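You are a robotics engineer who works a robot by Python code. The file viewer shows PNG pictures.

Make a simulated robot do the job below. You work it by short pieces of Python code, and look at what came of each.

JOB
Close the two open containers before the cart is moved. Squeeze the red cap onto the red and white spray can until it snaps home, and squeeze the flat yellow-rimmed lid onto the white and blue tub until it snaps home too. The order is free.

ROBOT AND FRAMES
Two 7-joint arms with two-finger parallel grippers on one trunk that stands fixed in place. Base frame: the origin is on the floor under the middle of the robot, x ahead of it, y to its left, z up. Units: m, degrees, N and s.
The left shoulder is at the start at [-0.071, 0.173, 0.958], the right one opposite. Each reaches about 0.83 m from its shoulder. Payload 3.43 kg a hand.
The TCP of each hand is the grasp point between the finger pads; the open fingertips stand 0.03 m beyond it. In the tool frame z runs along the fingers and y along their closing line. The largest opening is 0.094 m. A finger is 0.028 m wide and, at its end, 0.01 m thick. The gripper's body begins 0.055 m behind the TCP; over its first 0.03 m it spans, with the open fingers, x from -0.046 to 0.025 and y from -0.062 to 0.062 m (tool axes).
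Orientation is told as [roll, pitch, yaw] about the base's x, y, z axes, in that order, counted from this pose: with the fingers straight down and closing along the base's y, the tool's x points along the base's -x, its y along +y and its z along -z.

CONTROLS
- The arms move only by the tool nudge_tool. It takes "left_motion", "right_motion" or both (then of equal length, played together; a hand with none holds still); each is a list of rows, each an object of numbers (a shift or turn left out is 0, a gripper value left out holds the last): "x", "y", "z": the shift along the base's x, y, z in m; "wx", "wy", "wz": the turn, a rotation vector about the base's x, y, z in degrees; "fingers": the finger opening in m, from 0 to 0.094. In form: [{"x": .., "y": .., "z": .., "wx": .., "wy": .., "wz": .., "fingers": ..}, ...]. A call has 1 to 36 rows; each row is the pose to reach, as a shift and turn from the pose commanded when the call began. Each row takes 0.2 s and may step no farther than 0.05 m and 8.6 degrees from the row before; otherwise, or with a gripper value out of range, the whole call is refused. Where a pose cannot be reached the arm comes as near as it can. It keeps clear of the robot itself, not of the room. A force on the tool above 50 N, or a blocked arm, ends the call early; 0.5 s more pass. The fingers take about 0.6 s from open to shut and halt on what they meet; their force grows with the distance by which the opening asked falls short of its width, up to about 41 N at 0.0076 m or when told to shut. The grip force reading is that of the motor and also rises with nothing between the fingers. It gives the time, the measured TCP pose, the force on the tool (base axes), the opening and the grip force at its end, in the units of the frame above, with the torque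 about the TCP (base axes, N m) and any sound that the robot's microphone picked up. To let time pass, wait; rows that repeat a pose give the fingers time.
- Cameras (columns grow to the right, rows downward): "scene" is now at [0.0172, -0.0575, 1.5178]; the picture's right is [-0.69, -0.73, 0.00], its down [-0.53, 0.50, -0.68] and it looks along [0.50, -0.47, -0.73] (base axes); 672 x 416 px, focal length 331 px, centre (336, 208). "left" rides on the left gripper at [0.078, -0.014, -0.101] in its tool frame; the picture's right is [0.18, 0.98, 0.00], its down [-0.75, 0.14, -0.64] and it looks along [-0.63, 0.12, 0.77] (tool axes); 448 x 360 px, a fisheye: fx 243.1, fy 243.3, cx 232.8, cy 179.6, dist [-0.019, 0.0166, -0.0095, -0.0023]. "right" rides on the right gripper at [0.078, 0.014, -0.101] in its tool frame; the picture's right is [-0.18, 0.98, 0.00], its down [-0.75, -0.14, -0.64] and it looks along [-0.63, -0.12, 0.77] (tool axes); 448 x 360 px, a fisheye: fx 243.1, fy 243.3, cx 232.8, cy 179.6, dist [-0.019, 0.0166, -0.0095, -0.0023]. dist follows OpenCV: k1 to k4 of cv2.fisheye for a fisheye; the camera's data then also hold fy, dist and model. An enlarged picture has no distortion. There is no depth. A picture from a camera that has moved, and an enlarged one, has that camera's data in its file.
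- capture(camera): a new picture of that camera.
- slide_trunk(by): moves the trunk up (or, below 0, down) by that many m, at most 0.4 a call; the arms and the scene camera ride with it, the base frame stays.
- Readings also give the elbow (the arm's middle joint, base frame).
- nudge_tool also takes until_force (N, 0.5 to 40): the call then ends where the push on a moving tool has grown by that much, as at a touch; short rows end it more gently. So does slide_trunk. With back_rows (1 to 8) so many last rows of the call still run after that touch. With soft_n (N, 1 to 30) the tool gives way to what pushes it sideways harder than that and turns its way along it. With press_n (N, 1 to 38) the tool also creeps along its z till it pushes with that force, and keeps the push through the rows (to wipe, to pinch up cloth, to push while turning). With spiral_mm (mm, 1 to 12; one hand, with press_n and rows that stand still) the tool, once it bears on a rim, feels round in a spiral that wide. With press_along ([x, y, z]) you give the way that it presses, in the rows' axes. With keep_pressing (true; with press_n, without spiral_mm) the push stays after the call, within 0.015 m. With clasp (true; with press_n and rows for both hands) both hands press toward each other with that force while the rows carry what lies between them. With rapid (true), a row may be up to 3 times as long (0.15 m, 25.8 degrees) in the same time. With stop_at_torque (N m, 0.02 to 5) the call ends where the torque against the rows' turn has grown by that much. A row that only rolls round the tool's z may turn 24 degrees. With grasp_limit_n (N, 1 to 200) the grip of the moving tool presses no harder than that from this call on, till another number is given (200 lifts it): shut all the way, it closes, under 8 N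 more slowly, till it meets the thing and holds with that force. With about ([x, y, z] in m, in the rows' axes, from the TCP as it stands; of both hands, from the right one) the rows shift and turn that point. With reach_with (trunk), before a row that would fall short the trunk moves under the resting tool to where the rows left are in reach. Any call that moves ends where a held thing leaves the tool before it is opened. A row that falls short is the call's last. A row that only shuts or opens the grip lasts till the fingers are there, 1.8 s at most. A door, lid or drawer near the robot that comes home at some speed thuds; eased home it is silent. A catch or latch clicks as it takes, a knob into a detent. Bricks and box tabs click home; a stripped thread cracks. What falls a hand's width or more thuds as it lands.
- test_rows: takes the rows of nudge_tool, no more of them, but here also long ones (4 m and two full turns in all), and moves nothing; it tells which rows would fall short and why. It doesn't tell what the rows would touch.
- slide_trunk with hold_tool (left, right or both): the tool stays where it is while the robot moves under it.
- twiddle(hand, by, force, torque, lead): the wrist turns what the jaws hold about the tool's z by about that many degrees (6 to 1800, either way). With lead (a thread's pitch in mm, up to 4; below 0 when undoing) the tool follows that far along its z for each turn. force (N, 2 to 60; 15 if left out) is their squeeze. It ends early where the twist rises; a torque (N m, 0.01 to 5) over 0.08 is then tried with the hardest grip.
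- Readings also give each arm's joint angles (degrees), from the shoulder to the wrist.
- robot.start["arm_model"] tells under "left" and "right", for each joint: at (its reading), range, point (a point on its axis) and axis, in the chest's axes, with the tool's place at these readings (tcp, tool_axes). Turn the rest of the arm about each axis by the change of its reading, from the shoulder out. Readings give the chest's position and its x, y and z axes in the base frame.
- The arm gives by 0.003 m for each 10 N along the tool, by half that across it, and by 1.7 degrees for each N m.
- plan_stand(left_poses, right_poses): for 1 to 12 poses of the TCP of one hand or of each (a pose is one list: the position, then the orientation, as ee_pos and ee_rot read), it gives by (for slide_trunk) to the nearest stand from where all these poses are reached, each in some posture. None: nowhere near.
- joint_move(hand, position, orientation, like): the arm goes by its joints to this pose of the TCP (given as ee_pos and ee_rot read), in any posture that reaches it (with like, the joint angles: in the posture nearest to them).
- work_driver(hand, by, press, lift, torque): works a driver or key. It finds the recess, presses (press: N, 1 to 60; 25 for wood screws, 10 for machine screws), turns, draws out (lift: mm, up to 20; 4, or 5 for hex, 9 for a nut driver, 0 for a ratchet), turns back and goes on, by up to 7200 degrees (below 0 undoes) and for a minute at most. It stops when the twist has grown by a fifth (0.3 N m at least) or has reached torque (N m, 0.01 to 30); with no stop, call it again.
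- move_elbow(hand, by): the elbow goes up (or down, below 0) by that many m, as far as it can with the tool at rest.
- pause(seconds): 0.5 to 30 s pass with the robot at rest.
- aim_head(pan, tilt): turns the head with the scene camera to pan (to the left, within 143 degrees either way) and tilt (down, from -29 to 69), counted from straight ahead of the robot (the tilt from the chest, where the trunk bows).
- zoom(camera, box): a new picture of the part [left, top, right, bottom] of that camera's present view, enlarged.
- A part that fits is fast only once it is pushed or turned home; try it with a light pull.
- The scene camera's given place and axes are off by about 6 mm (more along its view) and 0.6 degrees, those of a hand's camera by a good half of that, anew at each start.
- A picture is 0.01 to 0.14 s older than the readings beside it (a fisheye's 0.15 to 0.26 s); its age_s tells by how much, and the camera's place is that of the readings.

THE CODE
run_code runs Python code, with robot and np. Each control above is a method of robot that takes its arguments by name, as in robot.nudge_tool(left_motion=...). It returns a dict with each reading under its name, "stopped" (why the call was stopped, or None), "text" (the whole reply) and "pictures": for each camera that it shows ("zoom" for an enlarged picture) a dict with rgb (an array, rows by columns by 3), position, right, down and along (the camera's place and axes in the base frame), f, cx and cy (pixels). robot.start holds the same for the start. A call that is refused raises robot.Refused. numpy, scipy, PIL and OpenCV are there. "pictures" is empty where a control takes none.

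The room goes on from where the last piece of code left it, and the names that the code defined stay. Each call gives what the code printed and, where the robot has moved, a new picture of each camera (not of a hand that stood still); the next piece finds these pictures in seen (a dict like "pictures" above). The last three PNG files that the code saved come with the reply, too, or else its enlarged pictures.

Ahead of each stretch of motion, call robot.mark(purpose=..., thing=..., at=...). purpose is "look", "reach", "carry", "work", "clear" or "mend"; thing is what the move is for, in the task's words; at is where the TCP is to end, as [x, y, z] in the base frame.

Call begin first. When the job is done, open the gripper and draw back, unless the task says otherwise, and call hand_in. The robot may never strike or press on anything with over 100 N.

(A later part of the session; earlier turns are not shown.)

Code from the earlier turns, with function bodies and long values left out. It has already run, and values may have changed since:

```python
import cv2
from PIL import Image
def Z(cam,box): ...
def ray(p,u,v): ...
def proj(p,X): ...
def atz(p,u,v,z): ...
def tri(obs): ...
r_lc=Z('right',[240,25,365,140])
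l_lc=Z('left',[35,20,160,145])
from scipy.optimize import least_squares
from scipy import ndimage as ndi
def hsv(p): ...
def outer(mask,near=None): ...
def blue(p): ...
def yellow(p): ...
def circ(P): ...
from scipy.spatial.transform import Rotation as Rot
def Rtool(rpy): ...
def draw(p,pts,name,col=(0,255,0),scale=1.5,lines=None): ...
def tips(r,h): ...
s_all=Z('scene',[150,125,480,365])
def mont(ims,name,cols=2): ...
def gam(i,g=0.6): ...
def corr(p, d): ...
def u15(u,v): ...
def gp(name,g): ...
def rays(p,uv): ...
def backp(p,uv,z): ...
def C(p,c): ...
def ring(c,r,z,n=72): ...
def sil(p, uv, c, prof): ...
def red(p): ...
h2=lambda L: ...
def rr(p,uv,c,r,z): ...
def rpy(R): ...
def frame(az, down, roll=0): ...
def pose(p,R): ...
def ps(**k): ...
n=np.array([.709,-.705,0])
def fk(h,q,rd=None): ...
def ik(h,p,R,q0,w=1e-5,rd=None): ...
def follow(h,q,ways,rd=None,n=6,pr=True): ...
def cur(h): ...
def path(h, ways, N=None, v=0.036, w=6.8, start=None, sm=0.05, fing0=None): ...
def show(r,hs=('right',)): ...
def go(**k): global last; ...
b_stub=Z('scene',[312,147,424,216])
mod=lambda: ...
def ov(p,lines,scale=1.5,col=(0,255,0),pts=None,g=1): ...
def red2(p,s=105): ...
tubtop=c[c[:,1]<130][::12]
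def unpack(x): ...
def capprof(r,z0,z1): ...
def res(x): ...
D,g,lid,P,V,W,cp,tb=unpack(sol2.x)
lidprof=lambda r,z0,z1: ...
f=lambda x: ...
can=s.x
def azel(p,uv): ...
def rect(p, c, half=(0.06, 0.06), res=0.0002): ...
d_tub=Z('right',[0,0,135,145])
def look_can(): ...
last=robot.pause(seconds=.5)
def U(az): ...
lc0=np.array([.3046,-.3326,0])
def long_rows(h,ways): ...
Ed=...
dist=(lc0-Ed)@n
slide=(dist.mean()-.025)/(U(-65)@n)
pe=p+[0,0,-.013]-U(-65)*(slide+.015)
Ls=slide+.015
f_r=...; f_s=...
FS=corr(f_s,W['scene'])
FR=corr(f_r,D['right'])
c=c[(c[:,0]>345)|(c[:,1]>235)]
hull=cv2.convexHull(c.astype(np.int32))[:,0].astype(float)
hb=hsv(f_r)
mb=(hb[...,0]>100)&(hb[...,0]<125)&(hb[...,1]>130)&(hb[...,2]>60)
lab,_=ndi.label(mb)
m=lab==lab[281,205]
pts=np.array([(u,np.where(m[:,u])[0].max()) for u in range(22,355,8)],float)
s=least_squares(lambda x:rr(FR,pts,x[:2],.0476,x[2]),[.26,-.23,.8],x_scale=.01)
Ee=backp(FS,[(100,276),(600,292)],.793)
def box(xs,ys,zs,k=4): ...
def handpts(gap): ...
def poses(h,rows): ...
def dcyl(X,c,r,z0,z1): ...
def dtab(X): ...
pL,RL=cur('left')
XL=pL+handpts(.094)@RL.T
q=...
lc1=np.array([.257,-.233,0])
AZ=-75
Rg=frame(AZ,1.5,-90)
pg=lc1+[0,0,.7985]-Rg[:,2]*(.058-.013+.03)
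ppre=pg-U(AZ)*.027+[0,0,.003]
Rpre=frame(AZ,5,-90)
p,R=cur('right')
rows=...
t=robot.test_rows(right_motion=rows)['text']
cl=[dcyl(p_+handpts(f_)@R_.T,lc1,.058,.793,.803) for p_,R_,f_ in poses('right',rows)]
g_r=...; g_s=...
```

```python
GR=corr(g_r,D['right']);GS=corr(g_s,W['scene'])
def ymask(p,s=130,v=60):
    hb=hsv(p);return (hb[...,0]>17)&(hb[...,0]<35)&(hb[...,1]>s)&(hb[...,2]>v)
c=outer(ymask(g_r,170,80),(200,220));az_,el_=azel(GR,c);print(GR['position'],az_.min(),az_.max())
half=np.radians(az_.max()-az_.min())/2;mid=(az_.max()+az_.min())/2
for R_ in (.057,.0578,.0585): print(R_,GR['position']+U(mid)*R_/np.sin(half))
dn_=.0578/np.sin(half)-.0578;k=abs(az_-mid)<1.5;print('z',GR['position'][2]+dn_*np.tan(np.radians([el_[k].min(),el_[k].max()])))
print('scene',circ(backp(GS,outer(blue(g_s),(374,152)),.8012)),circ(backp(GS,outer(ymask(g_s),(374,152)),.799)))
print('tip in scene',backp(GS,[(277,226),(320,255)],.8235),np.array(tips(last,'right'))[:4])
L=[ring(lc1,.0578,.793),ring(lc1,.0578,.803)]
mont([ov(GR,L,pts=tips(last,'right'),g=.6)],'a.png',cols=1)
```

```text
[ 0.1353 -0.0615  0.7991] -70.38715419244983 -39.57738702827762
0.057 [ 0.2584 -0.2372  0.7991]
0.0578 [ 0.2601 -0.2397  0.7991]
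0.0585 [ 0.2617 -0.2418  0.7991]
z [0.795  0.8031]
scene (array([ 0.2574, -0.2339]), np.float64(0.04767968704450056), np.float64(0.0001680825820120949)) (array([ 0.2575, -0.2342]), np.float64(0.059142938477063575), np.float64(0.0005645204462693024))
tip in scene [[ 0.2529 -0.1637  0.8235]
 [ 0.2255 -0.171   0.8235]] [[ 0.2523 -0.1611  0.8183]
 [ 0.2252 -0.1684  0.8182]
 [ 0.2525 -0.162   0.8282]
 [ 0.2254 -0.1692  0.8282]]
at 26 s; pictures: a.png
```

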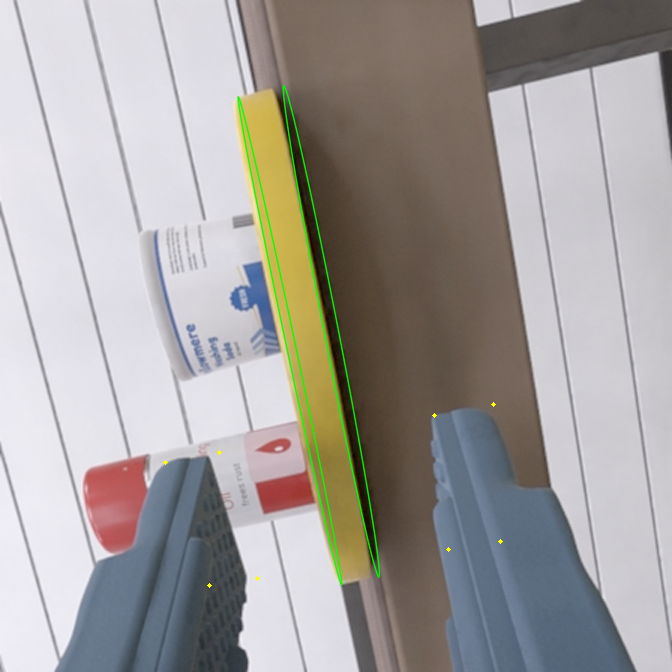

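```python
lc1=np.array([.2576,-.2348,0]);Rg=frame(AZ,1,-90);pg=lc1+[0,0,.8005]-U(AZ)*.045-Rg[:,2]*.03
rows=path('right',[(pg,Rg,.026)],N=5)
rows+= [{**rows[-1],'fingers':0.}]
t=robot.test_rows(right_motion=rows)['text'];print(t)
if t.startswith('every'):
    robot.mark(purpose='reach',thing='yellow-rimmed lid',at=[float(v) for v in pg])
    r12=go(right_motion=rows,grasp_limit_n=30)
    h_r=Z('right',[130,10,330,210]);h_l=Z('left',[80,50,180,140]);h_s=Z('scene',[240,290,360,400])
```

```text
every row is in reach
t 28.3 stopped: None
right [0.2381, -0.1623, 0.8028] [-89.1, 0.0, 15.0] F [-0.1, -0.6, 0.2] T [0.02, 0.0, 0.0] gap 0.0089 27.5 q [-40.6, 61.7, -11.3, 121.8, -71.1, 100.6, 93.6] elbow [0.1889, -0.0399, 1.0939]
   right joints allow a turn about the tool's z of: [100.0, -270.0]
   chest position: [-0.0996, -0.0004, 0.9629]
at 28 s; pictures: scene, right, 196_zoom.png, 197_zoom.png, 198_zoom.png
```

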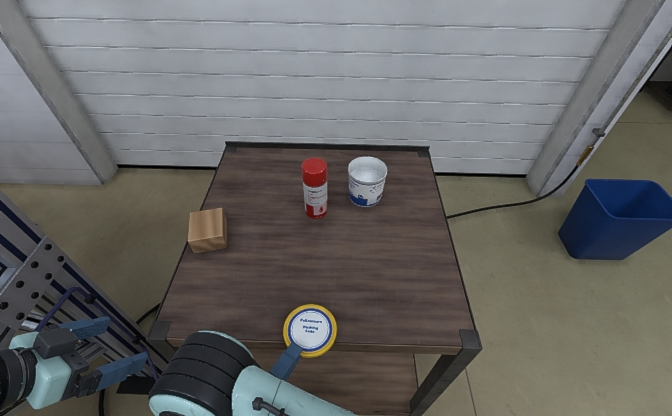

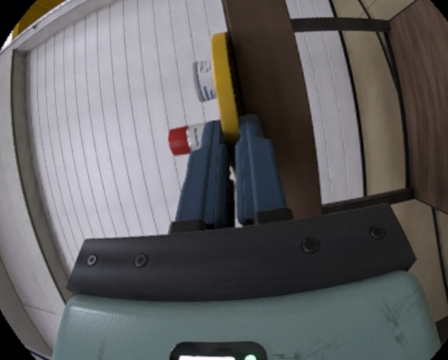

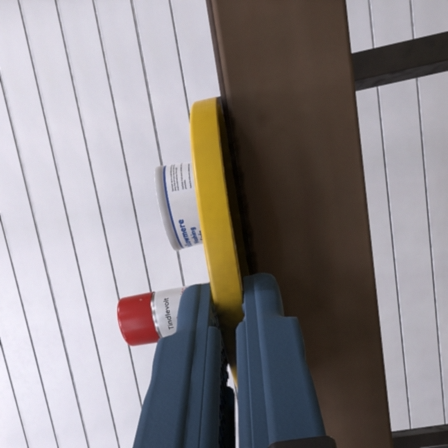

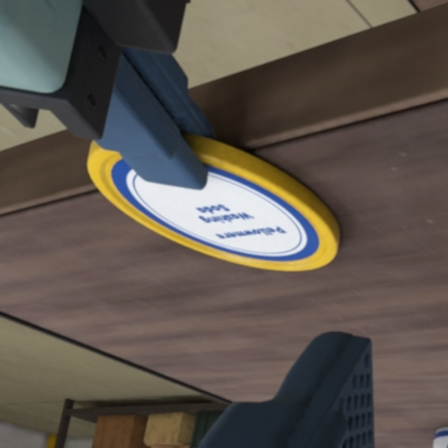

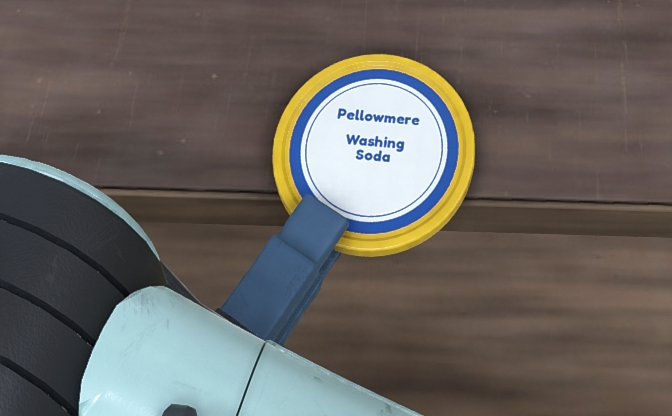

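```python
DT=corr(d_tub,D['right'])
L=[ring(tb,tb[2],tb[3]),ring(tb,.0485,.795)]
k_r=corr(Z('right',[170,45,245,120]),D['right'])
mont([ov(DT,L),ov(k_r,L)],'a.png')
TC=np.array([tb[0],tb[1],0]);AT=-60;Rt=frame(AT,9,-90)
def tcp_for(c,R): return np.array(c)-R[:,2]*.075
p,R=cur('right');R1=frame(-72,3,-90);R2=frame(-63,7,-90)
ph=tcp_for(TC+U(AT)*.003+[0,0,.93],Rt)
rows=path('right',[(p+[0,0,.05],Rg,None),(tcp_for([.275,-.29,.93],R1),R1,None),(tcp_for([.385,-.54,.955],R2),R2,None),(ph+[-.004,.004,.017],Rt,None),(ph,Rt,None)],sm=.035,v=.033)
print(len(rows),robot.test_rows(right_motion=rows)['text'])
a_=np.linspace(0,2*np.pi,48);lidpts=np.r_[[[.058*np.cos(a),y,.075+.058*np.sin(a)] for a in a_ for y in(-.0045,.0045)]]
q=np.array(last['right_joint angles'])
for p_,R_,f_ in poses('right',rows):
    X=p_+np.r_[handpts(f_),lidpts]@R_.T;q,er=ik('right',p_,R_,q,rd=last)
    print(p_.round(3),'can %.3f tub %.3f tab %.3f'%(dcyl(X,can,.033,.79,.97),dcyl(X,TC,.056,.79,.904),dtab(X)),q.round(0),round(er,3))
```

```text
19 every row is in reach
[ 0.238 -0.162  0.811] can 0.262 tub 0.327 tab 0.009 [-41.  60. -11. 123. -71. 101.  93.] 0.0
[ 0.238 -0.163  0.834] can 0.261 tub 0.326 tab 0.027 [-42.  56. -11. 125. -71. 102.  91.] 0.0
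[ 0.24  -0.172  0.864] can 0.254 tub 0.317 tab 0.051 [-43.  50. -11. 128. -72. 103.  88.] 0.0
[ 0.245 -0.189  0.891] can 0.238 tub 0.299 tab 0.059 [-43.  43. -13. 132. -75. 103.  85.] 0.0
[ 0.25  -0.208  0.917] can 0.221 tub 0.280 tab 0.071 [-43.  36. -14. 135. -79. 104.  81.] 0.0
[ 0.257 -0.232  0.933] can 0.200 tub 0.256 tab 0.082 [-42.  30. -16. 137. -85. 103.  77.] 0.0
[ 0.269 -0.262  0.939] can 0.173 tub 0.225 tab 0.088 [-39.  26. -19. 138. -91. 100.  75.] 0.0
[ 0.28  -0.292  0.943] can 0.146 tub 0.193 tab 0.092 [-36.  23. -21. 138. -98.  97.  72.] 0.0
[ 0.292 -0.323  0.946] can 0.121 tub 0.161 tab 0.096 [ -33.   20.  -24.  138. -105.   94.   70.] 0.0
[ 0.304 -0.353  0.95 ] can 0.098 tub 0.130 tab 0.100 [ -30.   17.  -27.  137. -112.   90.   68.] 0.0
[ 0.316 -0.384  0.953] can 0.078 tub 0.100 tab 0.104 [ -27.   15.  -30.  135. -118.   85.   65.] 0.0
[ 0.328 -0.414  0.957] can 0.063 tub 0.072 tab 0.108 [ -24.   14.  -32.  132. -123.   80.   64.] 0.0
[ 0.34  -0.445  0.961] can 0.054 tub 0.048 tab 0.112 [ -21.   13.  -34.  129. -127.   74.   63.] 0.0
[ 0.354 -0.474  0.963] can 0.049 tub 0.038 tab 0.115 [ -18.   14.  -36.  124. -131.   68.   63.] 0.0
[ 0.373 -0.501  0.962] can 0.047 tub 0.036 tab 0.115 [ -15.   16.  -37.  118. -133.   62.   63.] 0.0
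[ 0.393 -0.526  0.961] can 0.050 tub 0.033 tab 0.114 [ -11.   19.  -38.  112. -135.   56.   63.] 0.0
[ 0.412 -0.55   0.956] can 0.055 tub 0.027 tab 0.110 [  -8.   22.  -38.  105. -136.   50.   64.] 0.0
[ 0.422 -0.562  0.946] can 0.046 tub 0.017 tab 0.100 [  -5.   25.  -38.  102. -137.   48.   66.] 0.0
[ 0.425 -0.565  0.942] can 0.044 tub 0.013 tab 0.096 [  -4.   26.  -37.  101. -137.   48.   67.] 0.0
at 28 s; pictures: scene, a.png
```

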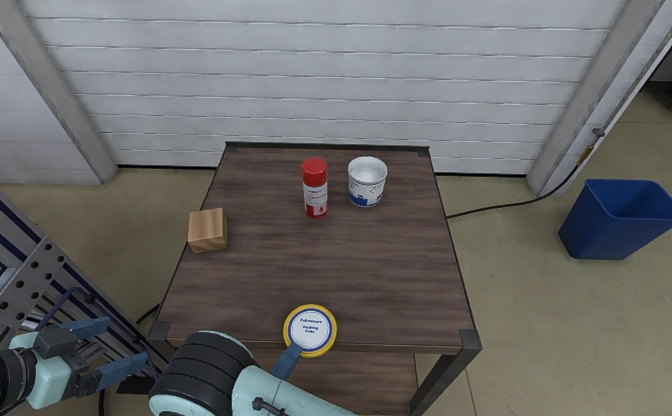

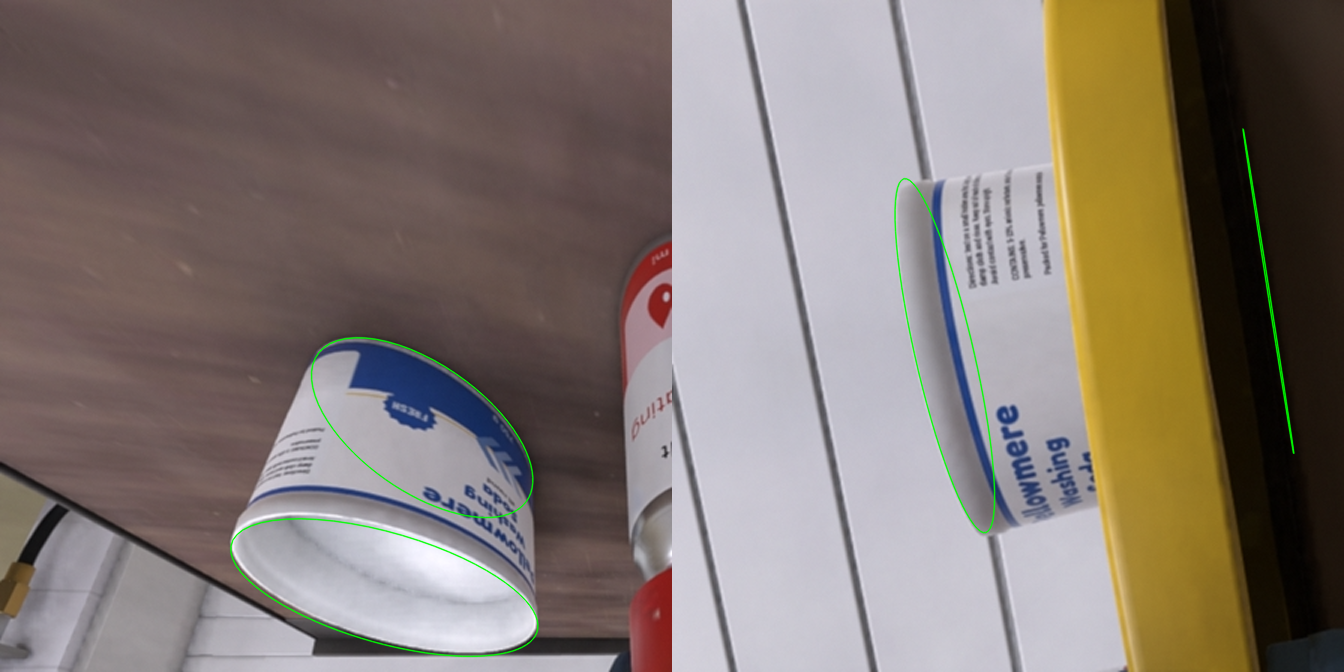

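```python
robot.mark(purpose='carry',thing='yellow-rimmed lid',at=[float(v) for v in ph-[0,0,.02]])
r13=go(right_motion=rows)
def look_tub():
    return corr(Z('right',[160,15,310,165]),D['right']),corr(Z('left',[155,135,225,205]),D['left']),corr(Z('scene',[312,138,424,207]),W['scene'])
IR,IL,IS=look_tub()
```

```text
t 32.5 stopped: None
right [0.4249, -0.5647, 0.9413] [-81.1, -0.1, 29.9] F [0.1, 0.0, -1.2] T [0.01, 0.0, 0.0] gap 0.0088 27.6 q [-6.3, 27.1, -40.0, 100.9, -136.8, 47.1, 67.8] elbow [0.1411, -0.2705, 1.1806]
   right joints allow a turn about the tool's z of: [120.0, -310.0]
   chest position: [-0.0995, -0.0005, 0.9626]
at 32 s; pictures: scene, right, 204_zoom.png, 205_zoom.png, 206_zoom.png
```

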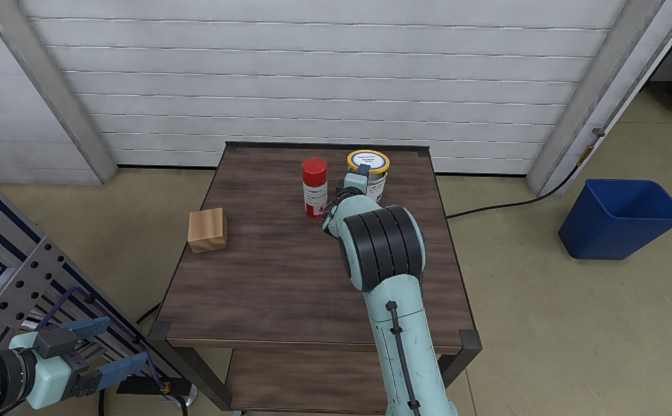

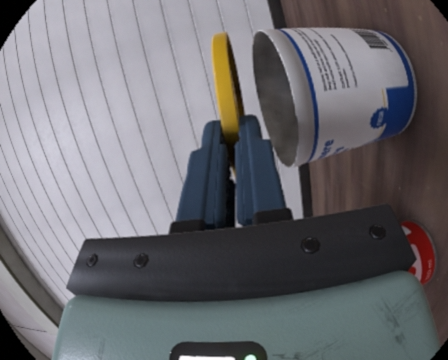

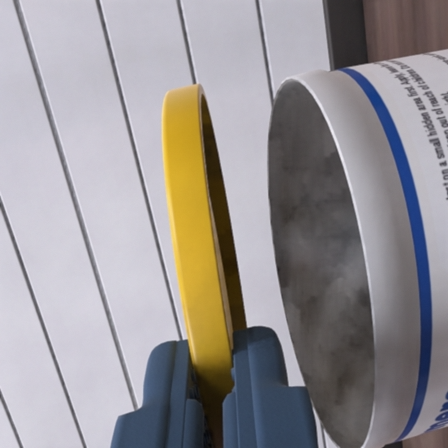

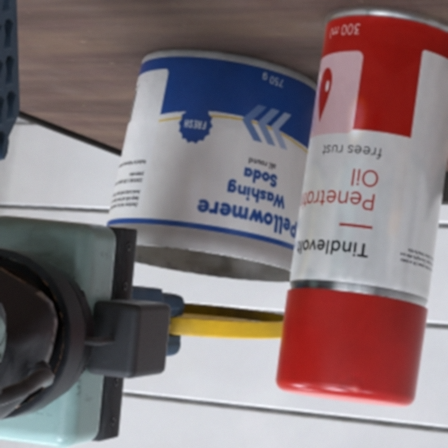

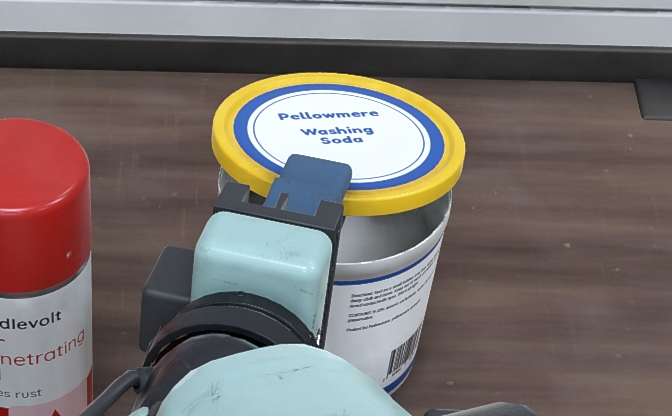

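```python
JR=corr(Z('right',[190,18,345,173]),D['right'])
def tring(c,R,r,y,n=72):
    a=np.linspace(0,2*np.pi,n+1);return c+np.c_[r*np.cos(a),np.full(n+1,y),r*np.sin(a)]@R.T
p,R=cur('right');c0=p+R[:,2]*.075
L=[ring(tb,tb[2],tb[3]),tring(c0,R,.057,.0042),tring(c0,R,.057,-.003)]
mont([ov(JR,L,scale=2,g=.8)],'a.png',cols=1);mont([ov(IS,L+[tring(c0,R,.0476,-.003)],scale=1.8)],'b.png',cols=1)
Image.fromarray(cv2.resize(JR['rgb'],None,fx=2,fy=2,interpolation=cv2.INTER_CUBIC)).save('c.png')
```

```text
at 32 s; pictures: a.png, b.png, c.png
```

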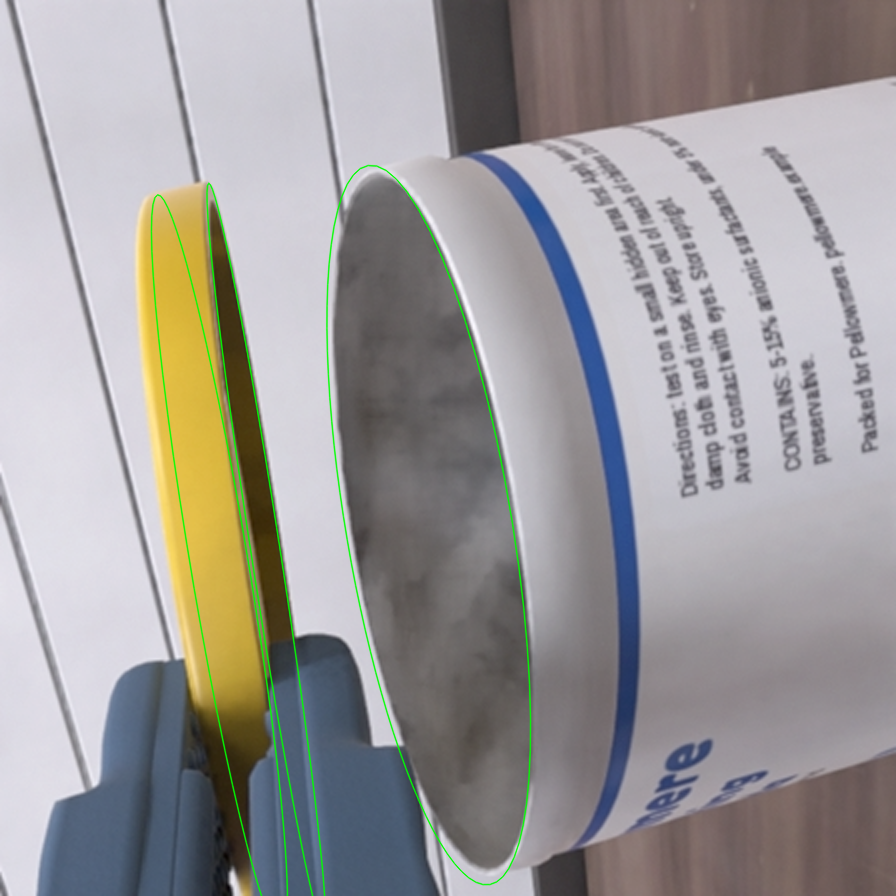

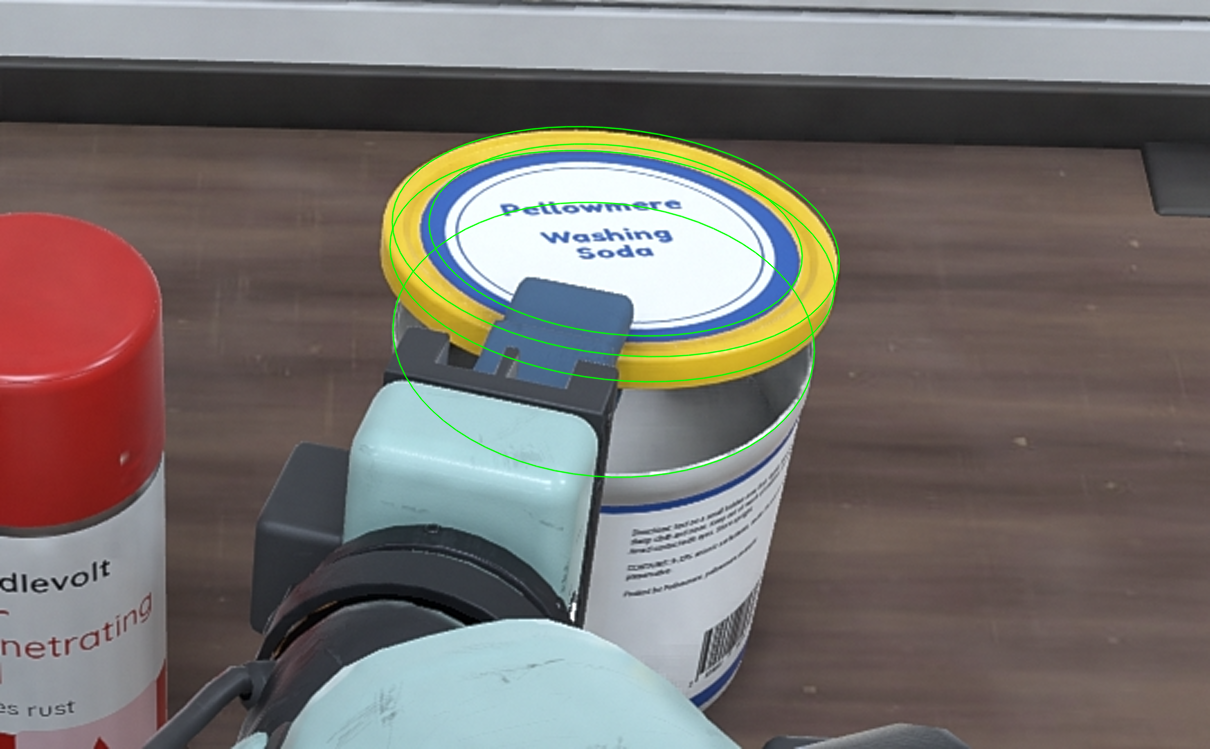

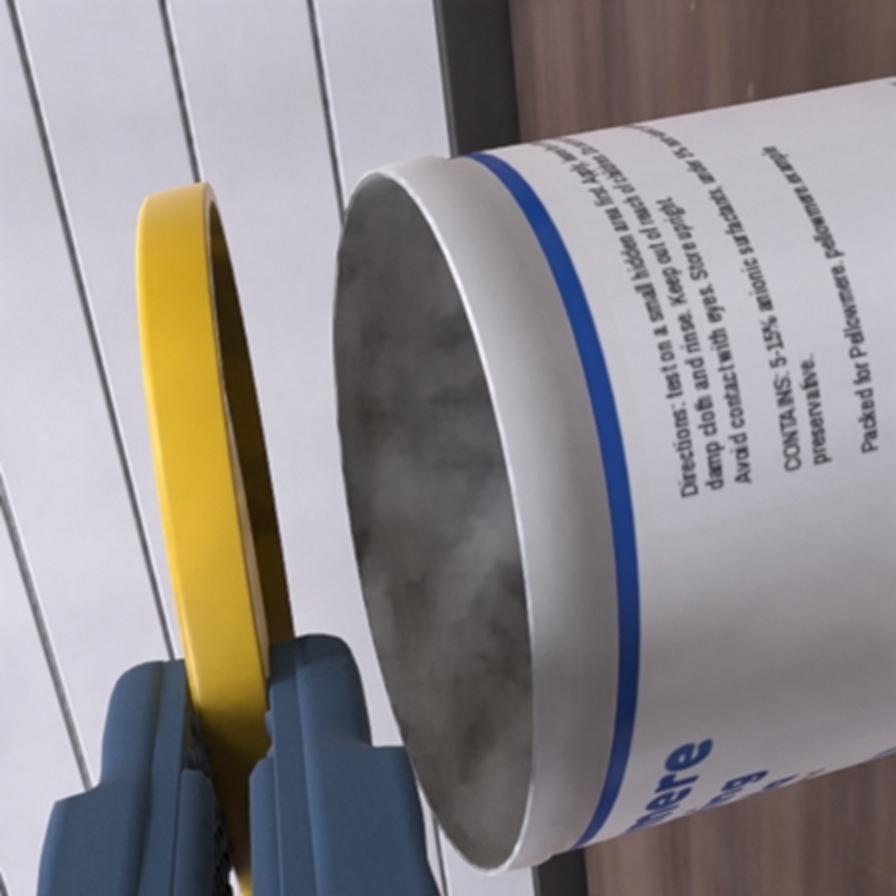

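```python
rimR=h2([(378,168),(345,207),(332,300),(336,430),(350,535),(380,675),(438,835),(490,874),(525,835),(534,720),(526,550),(497,390),(456,260),(421,195)])
u18=lambda L:(np.array(L,float)+.5)/1.8-.5
rimS=u18([(612,477),(680,469),(740,446),(785,412),(810,370),(394,322)])
c=outer(blue(IS)&(np.arange(416)[:,None]<200));hull=cv2.convexHull(c.astype(np.int32))[:,0].astype(float)
c=outer(ymask(IS));yh=cv2.convexHull(c.astype(np.int32))[:,0].astype(float)
lidR=h2([(175,188),(137,240),(140,340),(153,460),(175,600),(222,220),(245,330),(272,490),(292,625)])
B0=corr(b_stub,W['scene'])
def intool(pic,p,R):
    # picture in lid axes: z up = -tool y
    M=np.stack([R[:,0],R[:,2],-R[:,1]],0);q=dict(pic);q['position']=M@(pic['position']-p)
    for k in('right','down','along'): q[k]=M@pic[k]
    return q
def moved(pic,p,d,Rd):
    q=dict(pic);q['position']=p+d+Rd@(pic['position']-p)
    for k in('right','down','along'): q[k]=Rd@pic[k]
    return q
p,R=cur('right')
def f(x):
    d,Rd,t,l=x[:3],Rot.from_rotvec(x[3:6]).as_matrix(),x[6:10],x[10:]
    J=moved(JR,p,d,Rd);S=intool(IS,p+d,Rd@R);Jt=intool(JR,p,R);pr=lidprof(l[2],l[3],l[4])
    return np.r_[d/.002,x[3:6]/.004,(t[3]-.903)/.002,(l[:2]-[0,.075])/.001,(l[4]-l[3]-.0087)/.0004,(l[5]-l[4]+.0008)/.0006,(l[6]-.0477)/.0003,
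      rr(J,rimR,t[:2],t[2],t[3])/.0006,rr(IS,rimS,t[:2],t[2],t[3])/.0004,rr(B0,tubtop,t[:2],t[2],t[3])/.001,
      rr(S,hull,l[:2],l[6],l[5])/.001,sil(S,yh,l[:2],pr)/.001,sil(Jt,lidR[:1],l[:2],pr)/.0003,(l[3]+.0042)/.0004]
s=least_squares(f,np.r_[np.zeros(6),tb,0,.075,.057,-.0042,.0045,.0037,.0477],x_scale=.01,loss='soft_l1');x=s.x;print(s.cost,len(s.fun),x)
Rn=Rot.from_rotvec(x[3:6]).as_matrix()@R;cen=p+x[:3]+Rn@np.array([x[10],-x[13],x[11]]);off=cen-[x[6],x[7],x[9]]
print('skirt-bottom centre minus rim centre: along %.4f left %.4f up %.4f'%(off@U(AT),off@U(AT+90),off[2]))
```

```text
20.52601567834084 170 [ 0.0003 -0.      0.0002  0.0038  0.007  -0.0008  0.4618 -0.6281  0.0546
  0.9012 -0.0007  0.0723  0.0583 -0.0045  0.0043  0.0024  0.0475]
skirt-bottom centre minus rim centre: along -0.0025 left 0.0005 up 0.0243
at 32 s; pictures: none, as the robot has not moved
```

```python
def rw(al,z,lf=0,**k):
    d=U(AT)*al+U(AT+90)*lf;return dict(x=float(d[0]),y=float(d[1]),z=float(z),**k)
robot.mark(purpose='carry',thing='yellow-rimmed lid',at=[float(v) for v in p+U(AT)*.005-[0,0,.022]])
r14=go(right_motion=[rw(.003,-.004),rw(.005,-.008),rw(.005,-.012),rw(.005,-.015),rw(.005,-.0175),rw(.005,-.0195),rw(.005,-.021),rw(.005,-.022)],until_force=2.2)
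IR,IL,IS=look_tub();JR=corr(Z('right',[190,18,345,173]),D['right'])
Image.fromarray(cv2.resize(np.rot90(JR['rgb'],-1),None,fx=2,fy=2,interpolation=cv2.INTER_CUBIC)).save('a.png');mont([IS['rgb'],np.rot90(IL['rgb'],2)],'b.png')
```

```text
t 35.1 stopped: stopped in row 8 (right hand): the force on the tool changed by as much as was asked; the commanded pose now lies on the row's line, as far along as the tool got
right [0.427, -0.5696, 0.9197] [-81.5, -0.1, 29.9] F [0.0, -0.3, 0.4] T [-0.04, -0.02, 0.03] gap 0.0088 27.5 q [-3.6, 30.6, -39.0, 99.8, -138.6, 48.1, 71.6] elbow [0.159, -0.2761, 1.1655]
   right joints allow a turn about the tool's z of: [110.0, -310.0]
   chest position: [-0.0997, -0.0004, 0.9625]
   stopped in row 8 (right hand): the force on the tool changed by as much as was asked; the commanded pose now lies on the row's line, as far along as the tool got
at 35 s; pictures: scene, right, a.png, b.png
```

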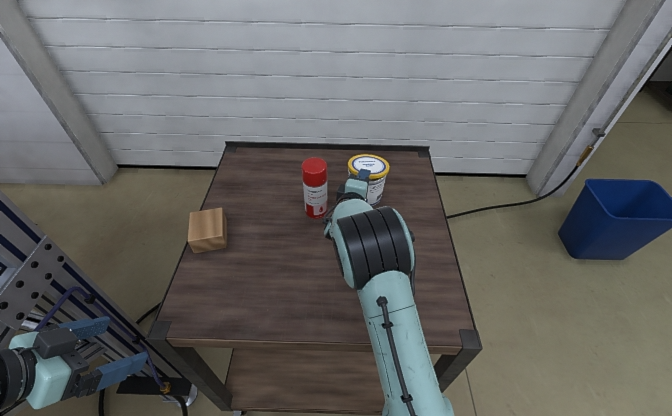

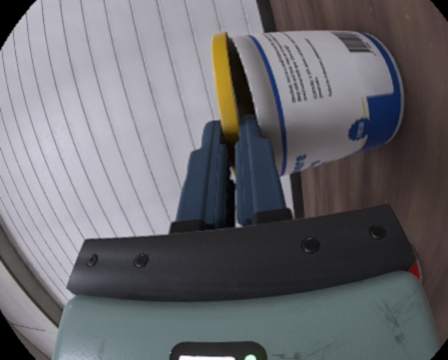

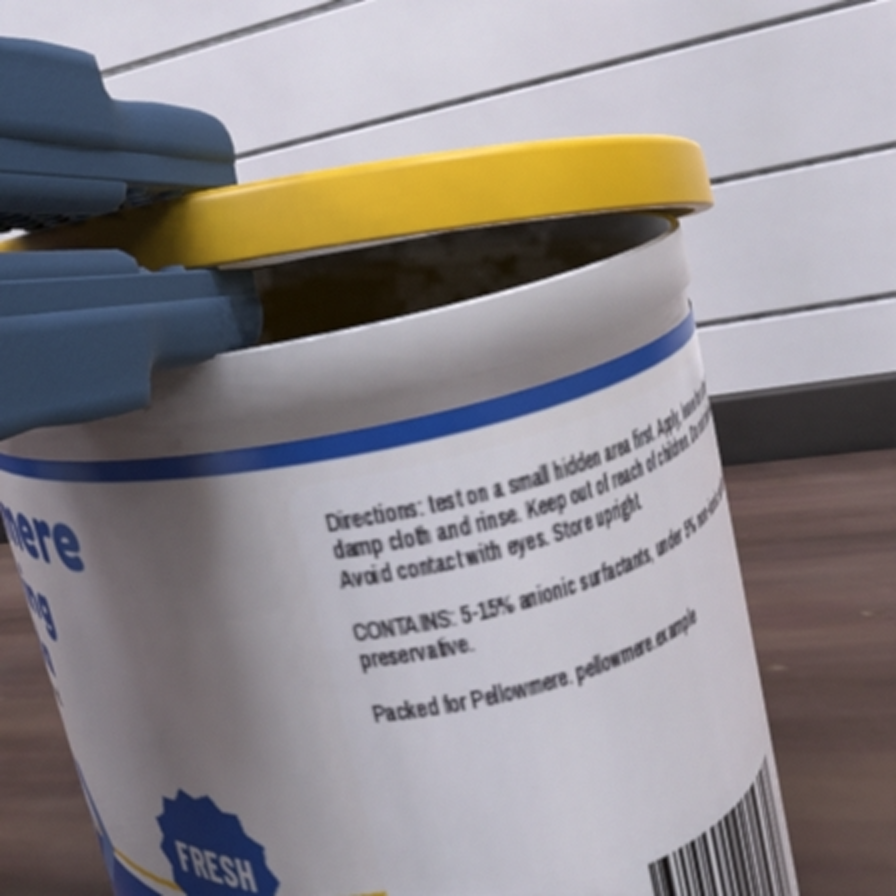

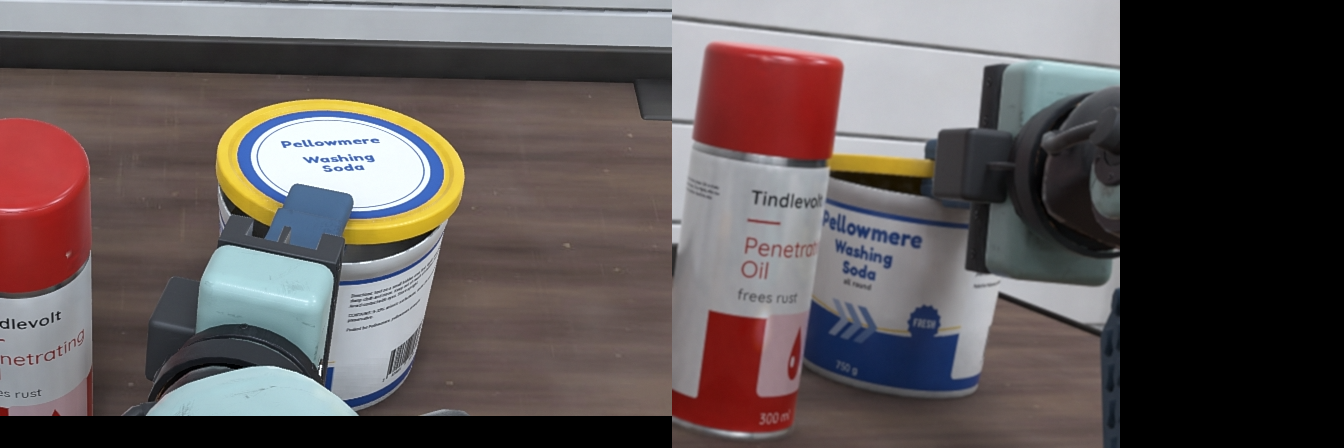

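```python
p,R=cur('right')
robot.mark(purpose='clear',thing='yellow-rimmed lid',at=[float(v) for v in p-U(AT)*.03+[0,0,.004]])
r15=go(right_motion=[rw(-.001,.002,.001,fingers=.015),rw(-.002,.004,.0012),rw(-.004,.004,.0012),rw(-.007,.004,.0012),rw(-.011,.004,.0012),rw(-.015,.004,.0012),rw(-.019,.004,.0012),rw(-.024,.004,.0012),rw(-.03,.004,.0012)])
def look2():
    global IR,IL,IS,JR
    IR,IL,IS=look_tub();JR=corr(Z('right',[190,18,345,173]),D['right'])
    Image.fromarray(cv2.resize(np.rot90(JR['rgb'],-1),None,fx=2,fy=2,interpolation=cv2.INTER_CUBIC)).save('a.png');mont([IS['rgb'],np.rot90(IL['rgb'],2)],'b.png')
look2()
```

```text
t 37.3 stopped: None
right [0.4134, -0.5431, 0.9255] [-80.9, 0.2, 30.0] F [0.8, 0.5, -0.2] T [-0.02, 0.02, 0.01] gap 0.0155 0.1 q [-7.3, 27.1, -38.8, 106.2, -137.5, 51.8, 69.9] elbow [0.1424, -0.2693, 1.1823]
   right joints allow a turn about the tool's z of: [110.0, -310.0]
   chest position: [-0.0997, -0.0003, 0.9625]
at 37 s; pictures: scene, right, a.png, b.png
```

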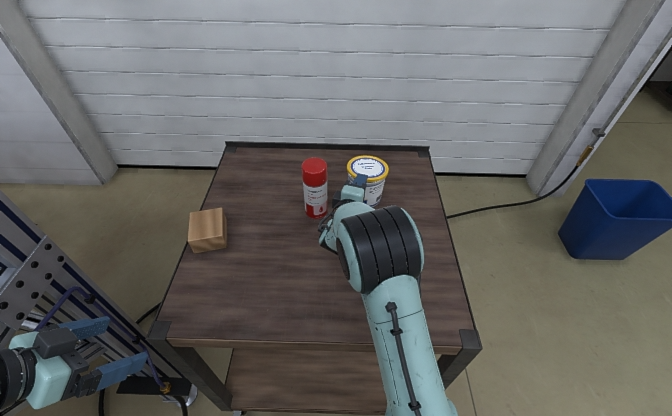

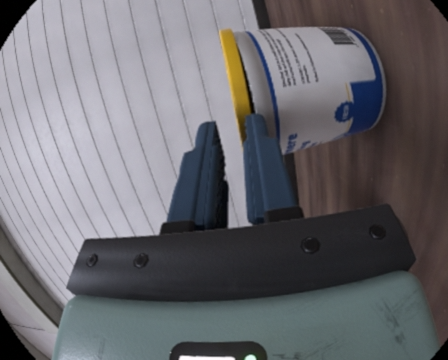

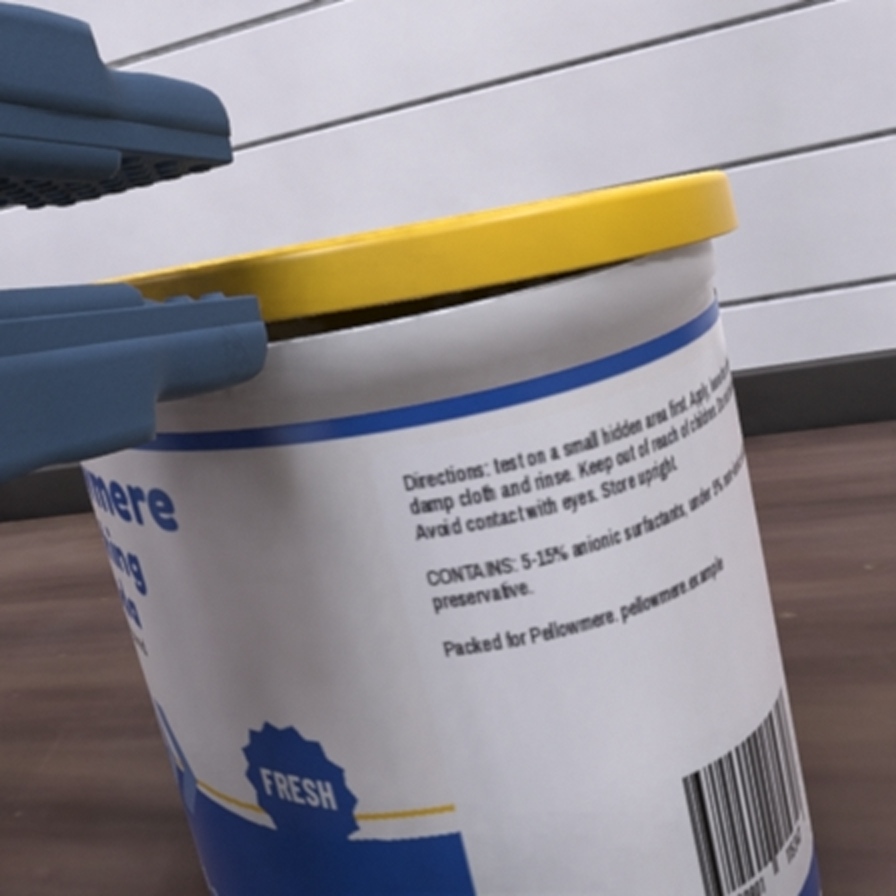

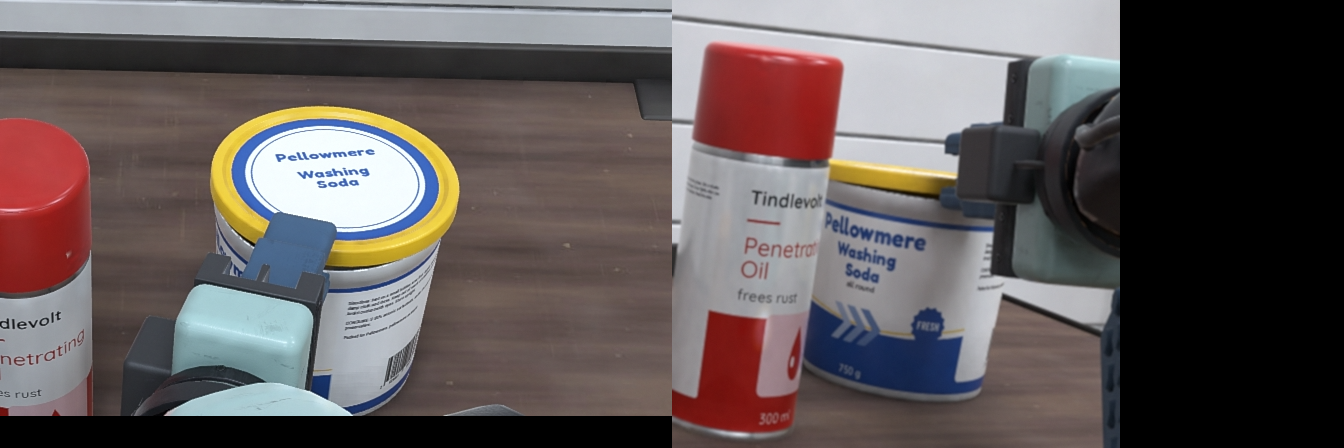

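```python
look2()
KS=corr(Z('scene',[312,147,424,216]),W['scene'])
mont([b_stub['rgb'],KS['rgb']],'b.png')
KR=corr(Z('right',[225,85,300,160]),D['right'])
Image.fromarray(cv2.resize(gam(np.rot90(KR['rgb'],-1),.6),None,fx=2,fy=2,interpolation=cv2.INTER_CUBIC)).save('c.png')
```

```text
at 37 s; pictures: a.png, b.png, c.png
```

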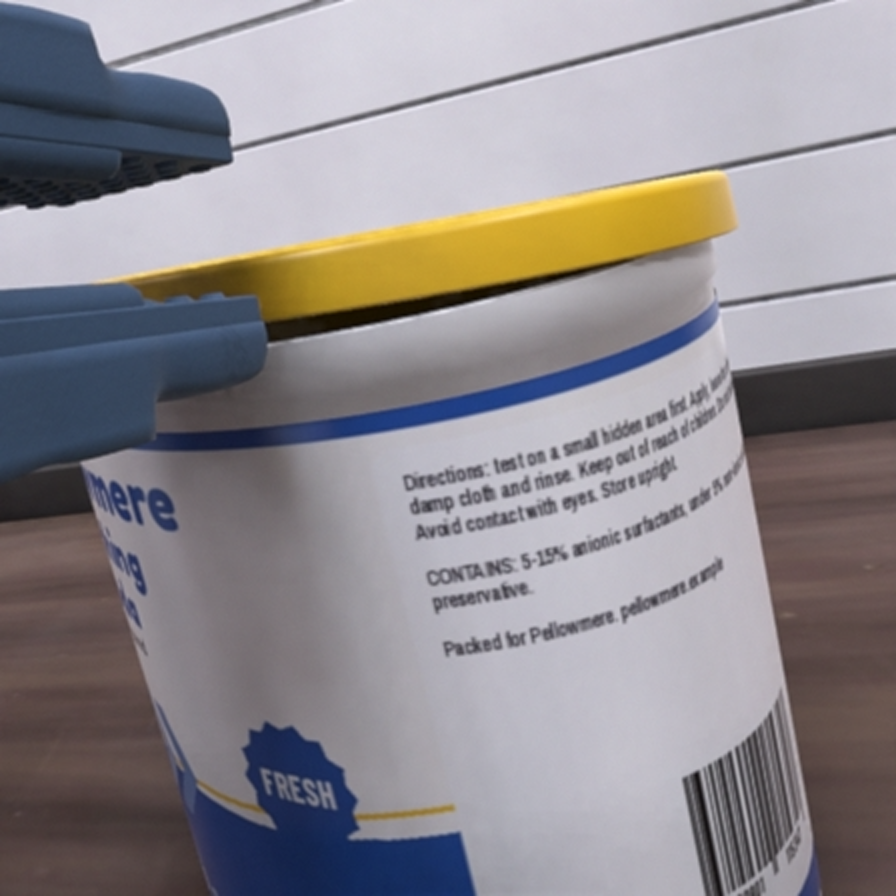

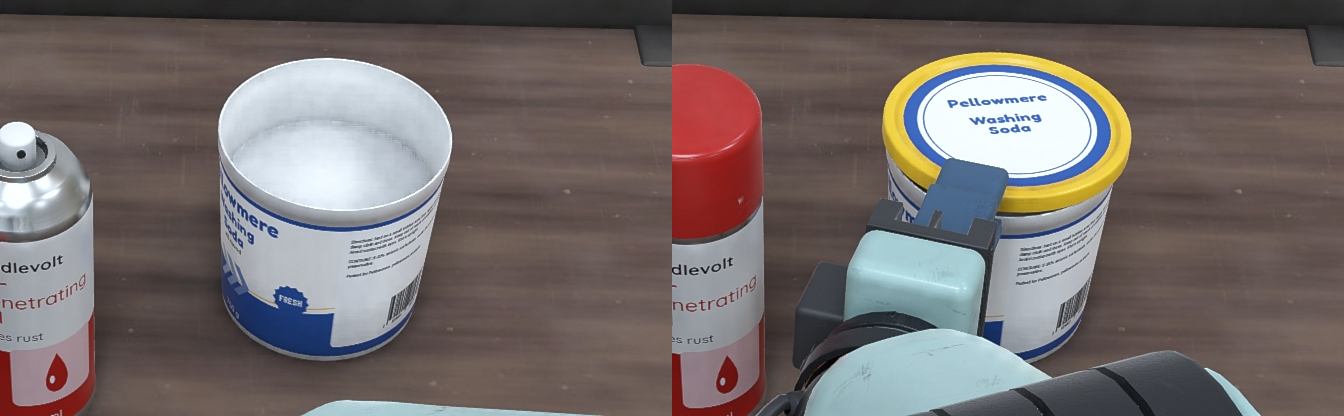

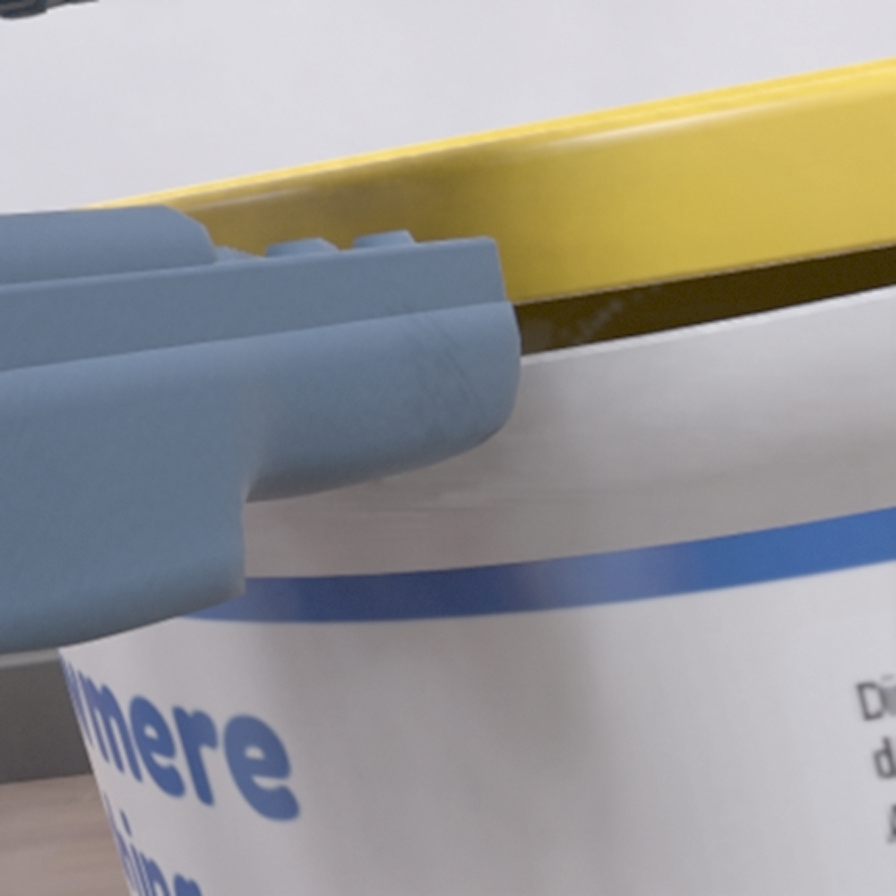

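```python
def edge_pts(mask,step=6,near=None): return outer(mask,near)[::step]
def unrot(L): # from the rotated 2x picture to the zoom's pixels
    L=h2(L);return np.c_[L[:,1],447-L[:,0]]
hb=hsv(JR);mb=(hb[...,0]>100)&(hb[...,0]<125)&(hb[...,1]>95)&(hb[...,2]>35)
lab,_=ndi.label(mb);sd=unrot([(500,393)])[0].astype(int);m=lab==lab[sd[1],sd[0]]
stripeR=np.array([(np.where(m[v])[0].min()-.5,v) for v in range(92,402,8) if m[v].any()],float)
rimR2=unrot([(270,342),(340,331),(420,315),(500,296),(580,273)])
silR=unrot([(717,300),(760,530),(808,800),(82,465),(140,660),(205,885)])
c=outer(ymask(JR,120,60));cr=np.c_[(447-c[:,1])*2,c[:,0]*2];lidR2=c[(cr[:,0]>280)|((cr[:,1]<275)&(cr[:,0]>150))][::8]
c=outer(blue(IS)&(np.arange(416)[:,None]<245)&(np.abs(np.arange(672)[None]-336)<108),(336,120));bh=cv2.convexHull(c.astype(np.int32))[:,0].astype(float)
c=outer(ymask(IS));yh=cv2.convexHull(c.astype(np.int32))[:,0].astype(float)
# the tub's shift, from the label in the scene pictures
def shift(a,b,box):
    l,t,r,bt=box;ga,gb=[cv2.resize(cv2.cvtColor(np.ascontiguousarray(i),cv2.COLOR_RGB2GRAY),None,fx=4,fy=4,interpolation=cv2.INTER_CUBIC) for i in(a,b)]
    m=cv2.matchTemplate(gb[4*(t-25):4*(bt+25),4*(l-25):4*(r+25)],ga[4*t:4*bt,4*l:4*r],cv2.TM_CCOEFF_NORMED);_,v,_,loc=cv2.minMaxLoc(m);return np.array(loc)/4-25,v
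for bx,z in (((345,232,420,280),.87),((385,285,412,325),.825),((540,170,600,210),.795)):
    d,v=shift(b_stub['rgb'],KS['rgb'],bx);c_=np.array([(bx[0]+bx[2])/2,(bx[1]+bx[3])/2]);print(d,v,backp(B0,c_+d,z)-backp(B0,c_,z))
def inlid(pic,c,Rl):
    q=dict(pic);q['position']=Rl.T@(pic['position']-c)
    for k in('right','down','along'): q[k]=Rl.T@pic[k]
    return q
d,v=shift(b_stub['rgb'],KS['rgb'],(345,232,420,280));c_=np.array([382,256.]);tsh=(backp(B0,c_+d,.87)-backp(B0,c_,.87))[0]
T2=np.array([x[6],x[7],x[9]])+tsh;p,R=cur('right')
def f(y):
    J=moved(JR,p,y[:3],Rot.from_rotvec(y[3:6]).as_matrix());c=T2+y[6:9];Rl=Rot.from_rotvec([y[9],y[10],0]).as_matrix();pr=lidprof(y[12],0,.0087)
    return np.r_[y[:3]/.003,y[3:6]/.005,(y[12]-.058)/.0005,(y[13]-.0072)/.0006,rr(J,rimR2,T2[:2],.0546,T2[2])/.002,rr(J,stripeR,T2[:2],.0545,y[11])/.002,
      sil(J,silR,T2[:2],[(.795,y[14]),(.892,.0545)])/.0003,sil(inlid(J,c,Rl),lidR2,[0,0],pr)*0,
      rr(inlid(IS,c,Rl),bh,np.zeros(2),.0476,y[13])/.0007,sil(inlid(IS,c,Rl),yh,[0,0],pr)/.0007,hulld(J,lidR2,c,Rl,y[12])/1.5]
def lidrings(c,Rl,r): return [c+ring([0,0],a,b,120)@Rl.T for a,b in((r,0),(r,.0072),(r-.0015,.0087))]
def hulld(pic,uv,c,Rl,r):
    h=cv2.convexHull(proj(pic,np.concatenate(lidrings(c,Rl,r))).astype(np.float32));return np.array([cv2.pointPolygonTest(h,(float(u),float(v)),True) for u,v in uv])
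y0=np.r_[np.zeros(6),0,0,-.002,.06,.035,.891,.058,.0072,.0485]
s=least_squares(lambda y:f(y-1),y0+1,x_scale=.01,diff_step=2e-5,loss='soft_l1');y=s.x-1;print(s.cost,len(s.fun),y,T2)
Rl_=Rot.from_rotvec([y[9],y[10],0]).as_matrix();nn=Rl_[:,2]
print('off along %.4f left %.4f up %.4f; tilt %.1f, low side az %.0f'%(y[6:9]@U(AT),y[6:9]@U(AT+90),y[8],np.degrees(np.arccos(nn[2])),np.degrees(np.arctan2(nn[1],nn[0]))))
J=moved(JR,p,y[:3],Rot.from_rotvec(y[3:6]).as_matrix());L=lidrings(T2+y[6:9],Rl_,y[12])[::2]+[ring(T2,.0546,T2[2]),ring(T2,.0545,y[11])]
Image.fromarray(np.rot90(ov(J,L,scale=2),-1)).save('a.png');Image.fromarray(ov(IS,L,scale=1.6)).save('b.png')
```

```text
[-2.75  7.25] 0.9380269050598145 [[-0.0024  0.0045  0.    ]]
[-3.    7.25] 0.9809032082557678 [[-0.0023  0.0048  0.    ]]
[-0.25  0.  ] 0.9891683459281921 [[0.0001 0.0001 0.    ]]
14.95670656437342 309 [-0.0009  0.0005 -0.0012 -0.0015 -0.0033 -0.0004  0.0022 -0.0038 -0.0018
  0.0733  0.0346  0.8896  0.0584  0.0068  0.0504] [ 0.4594 -0.6235  0.9012]
off along 0.0045 left 0.0000 up -0.0018; tilt 4.6, low side az -65
at 37 s; pictures: a.png, b.png
```

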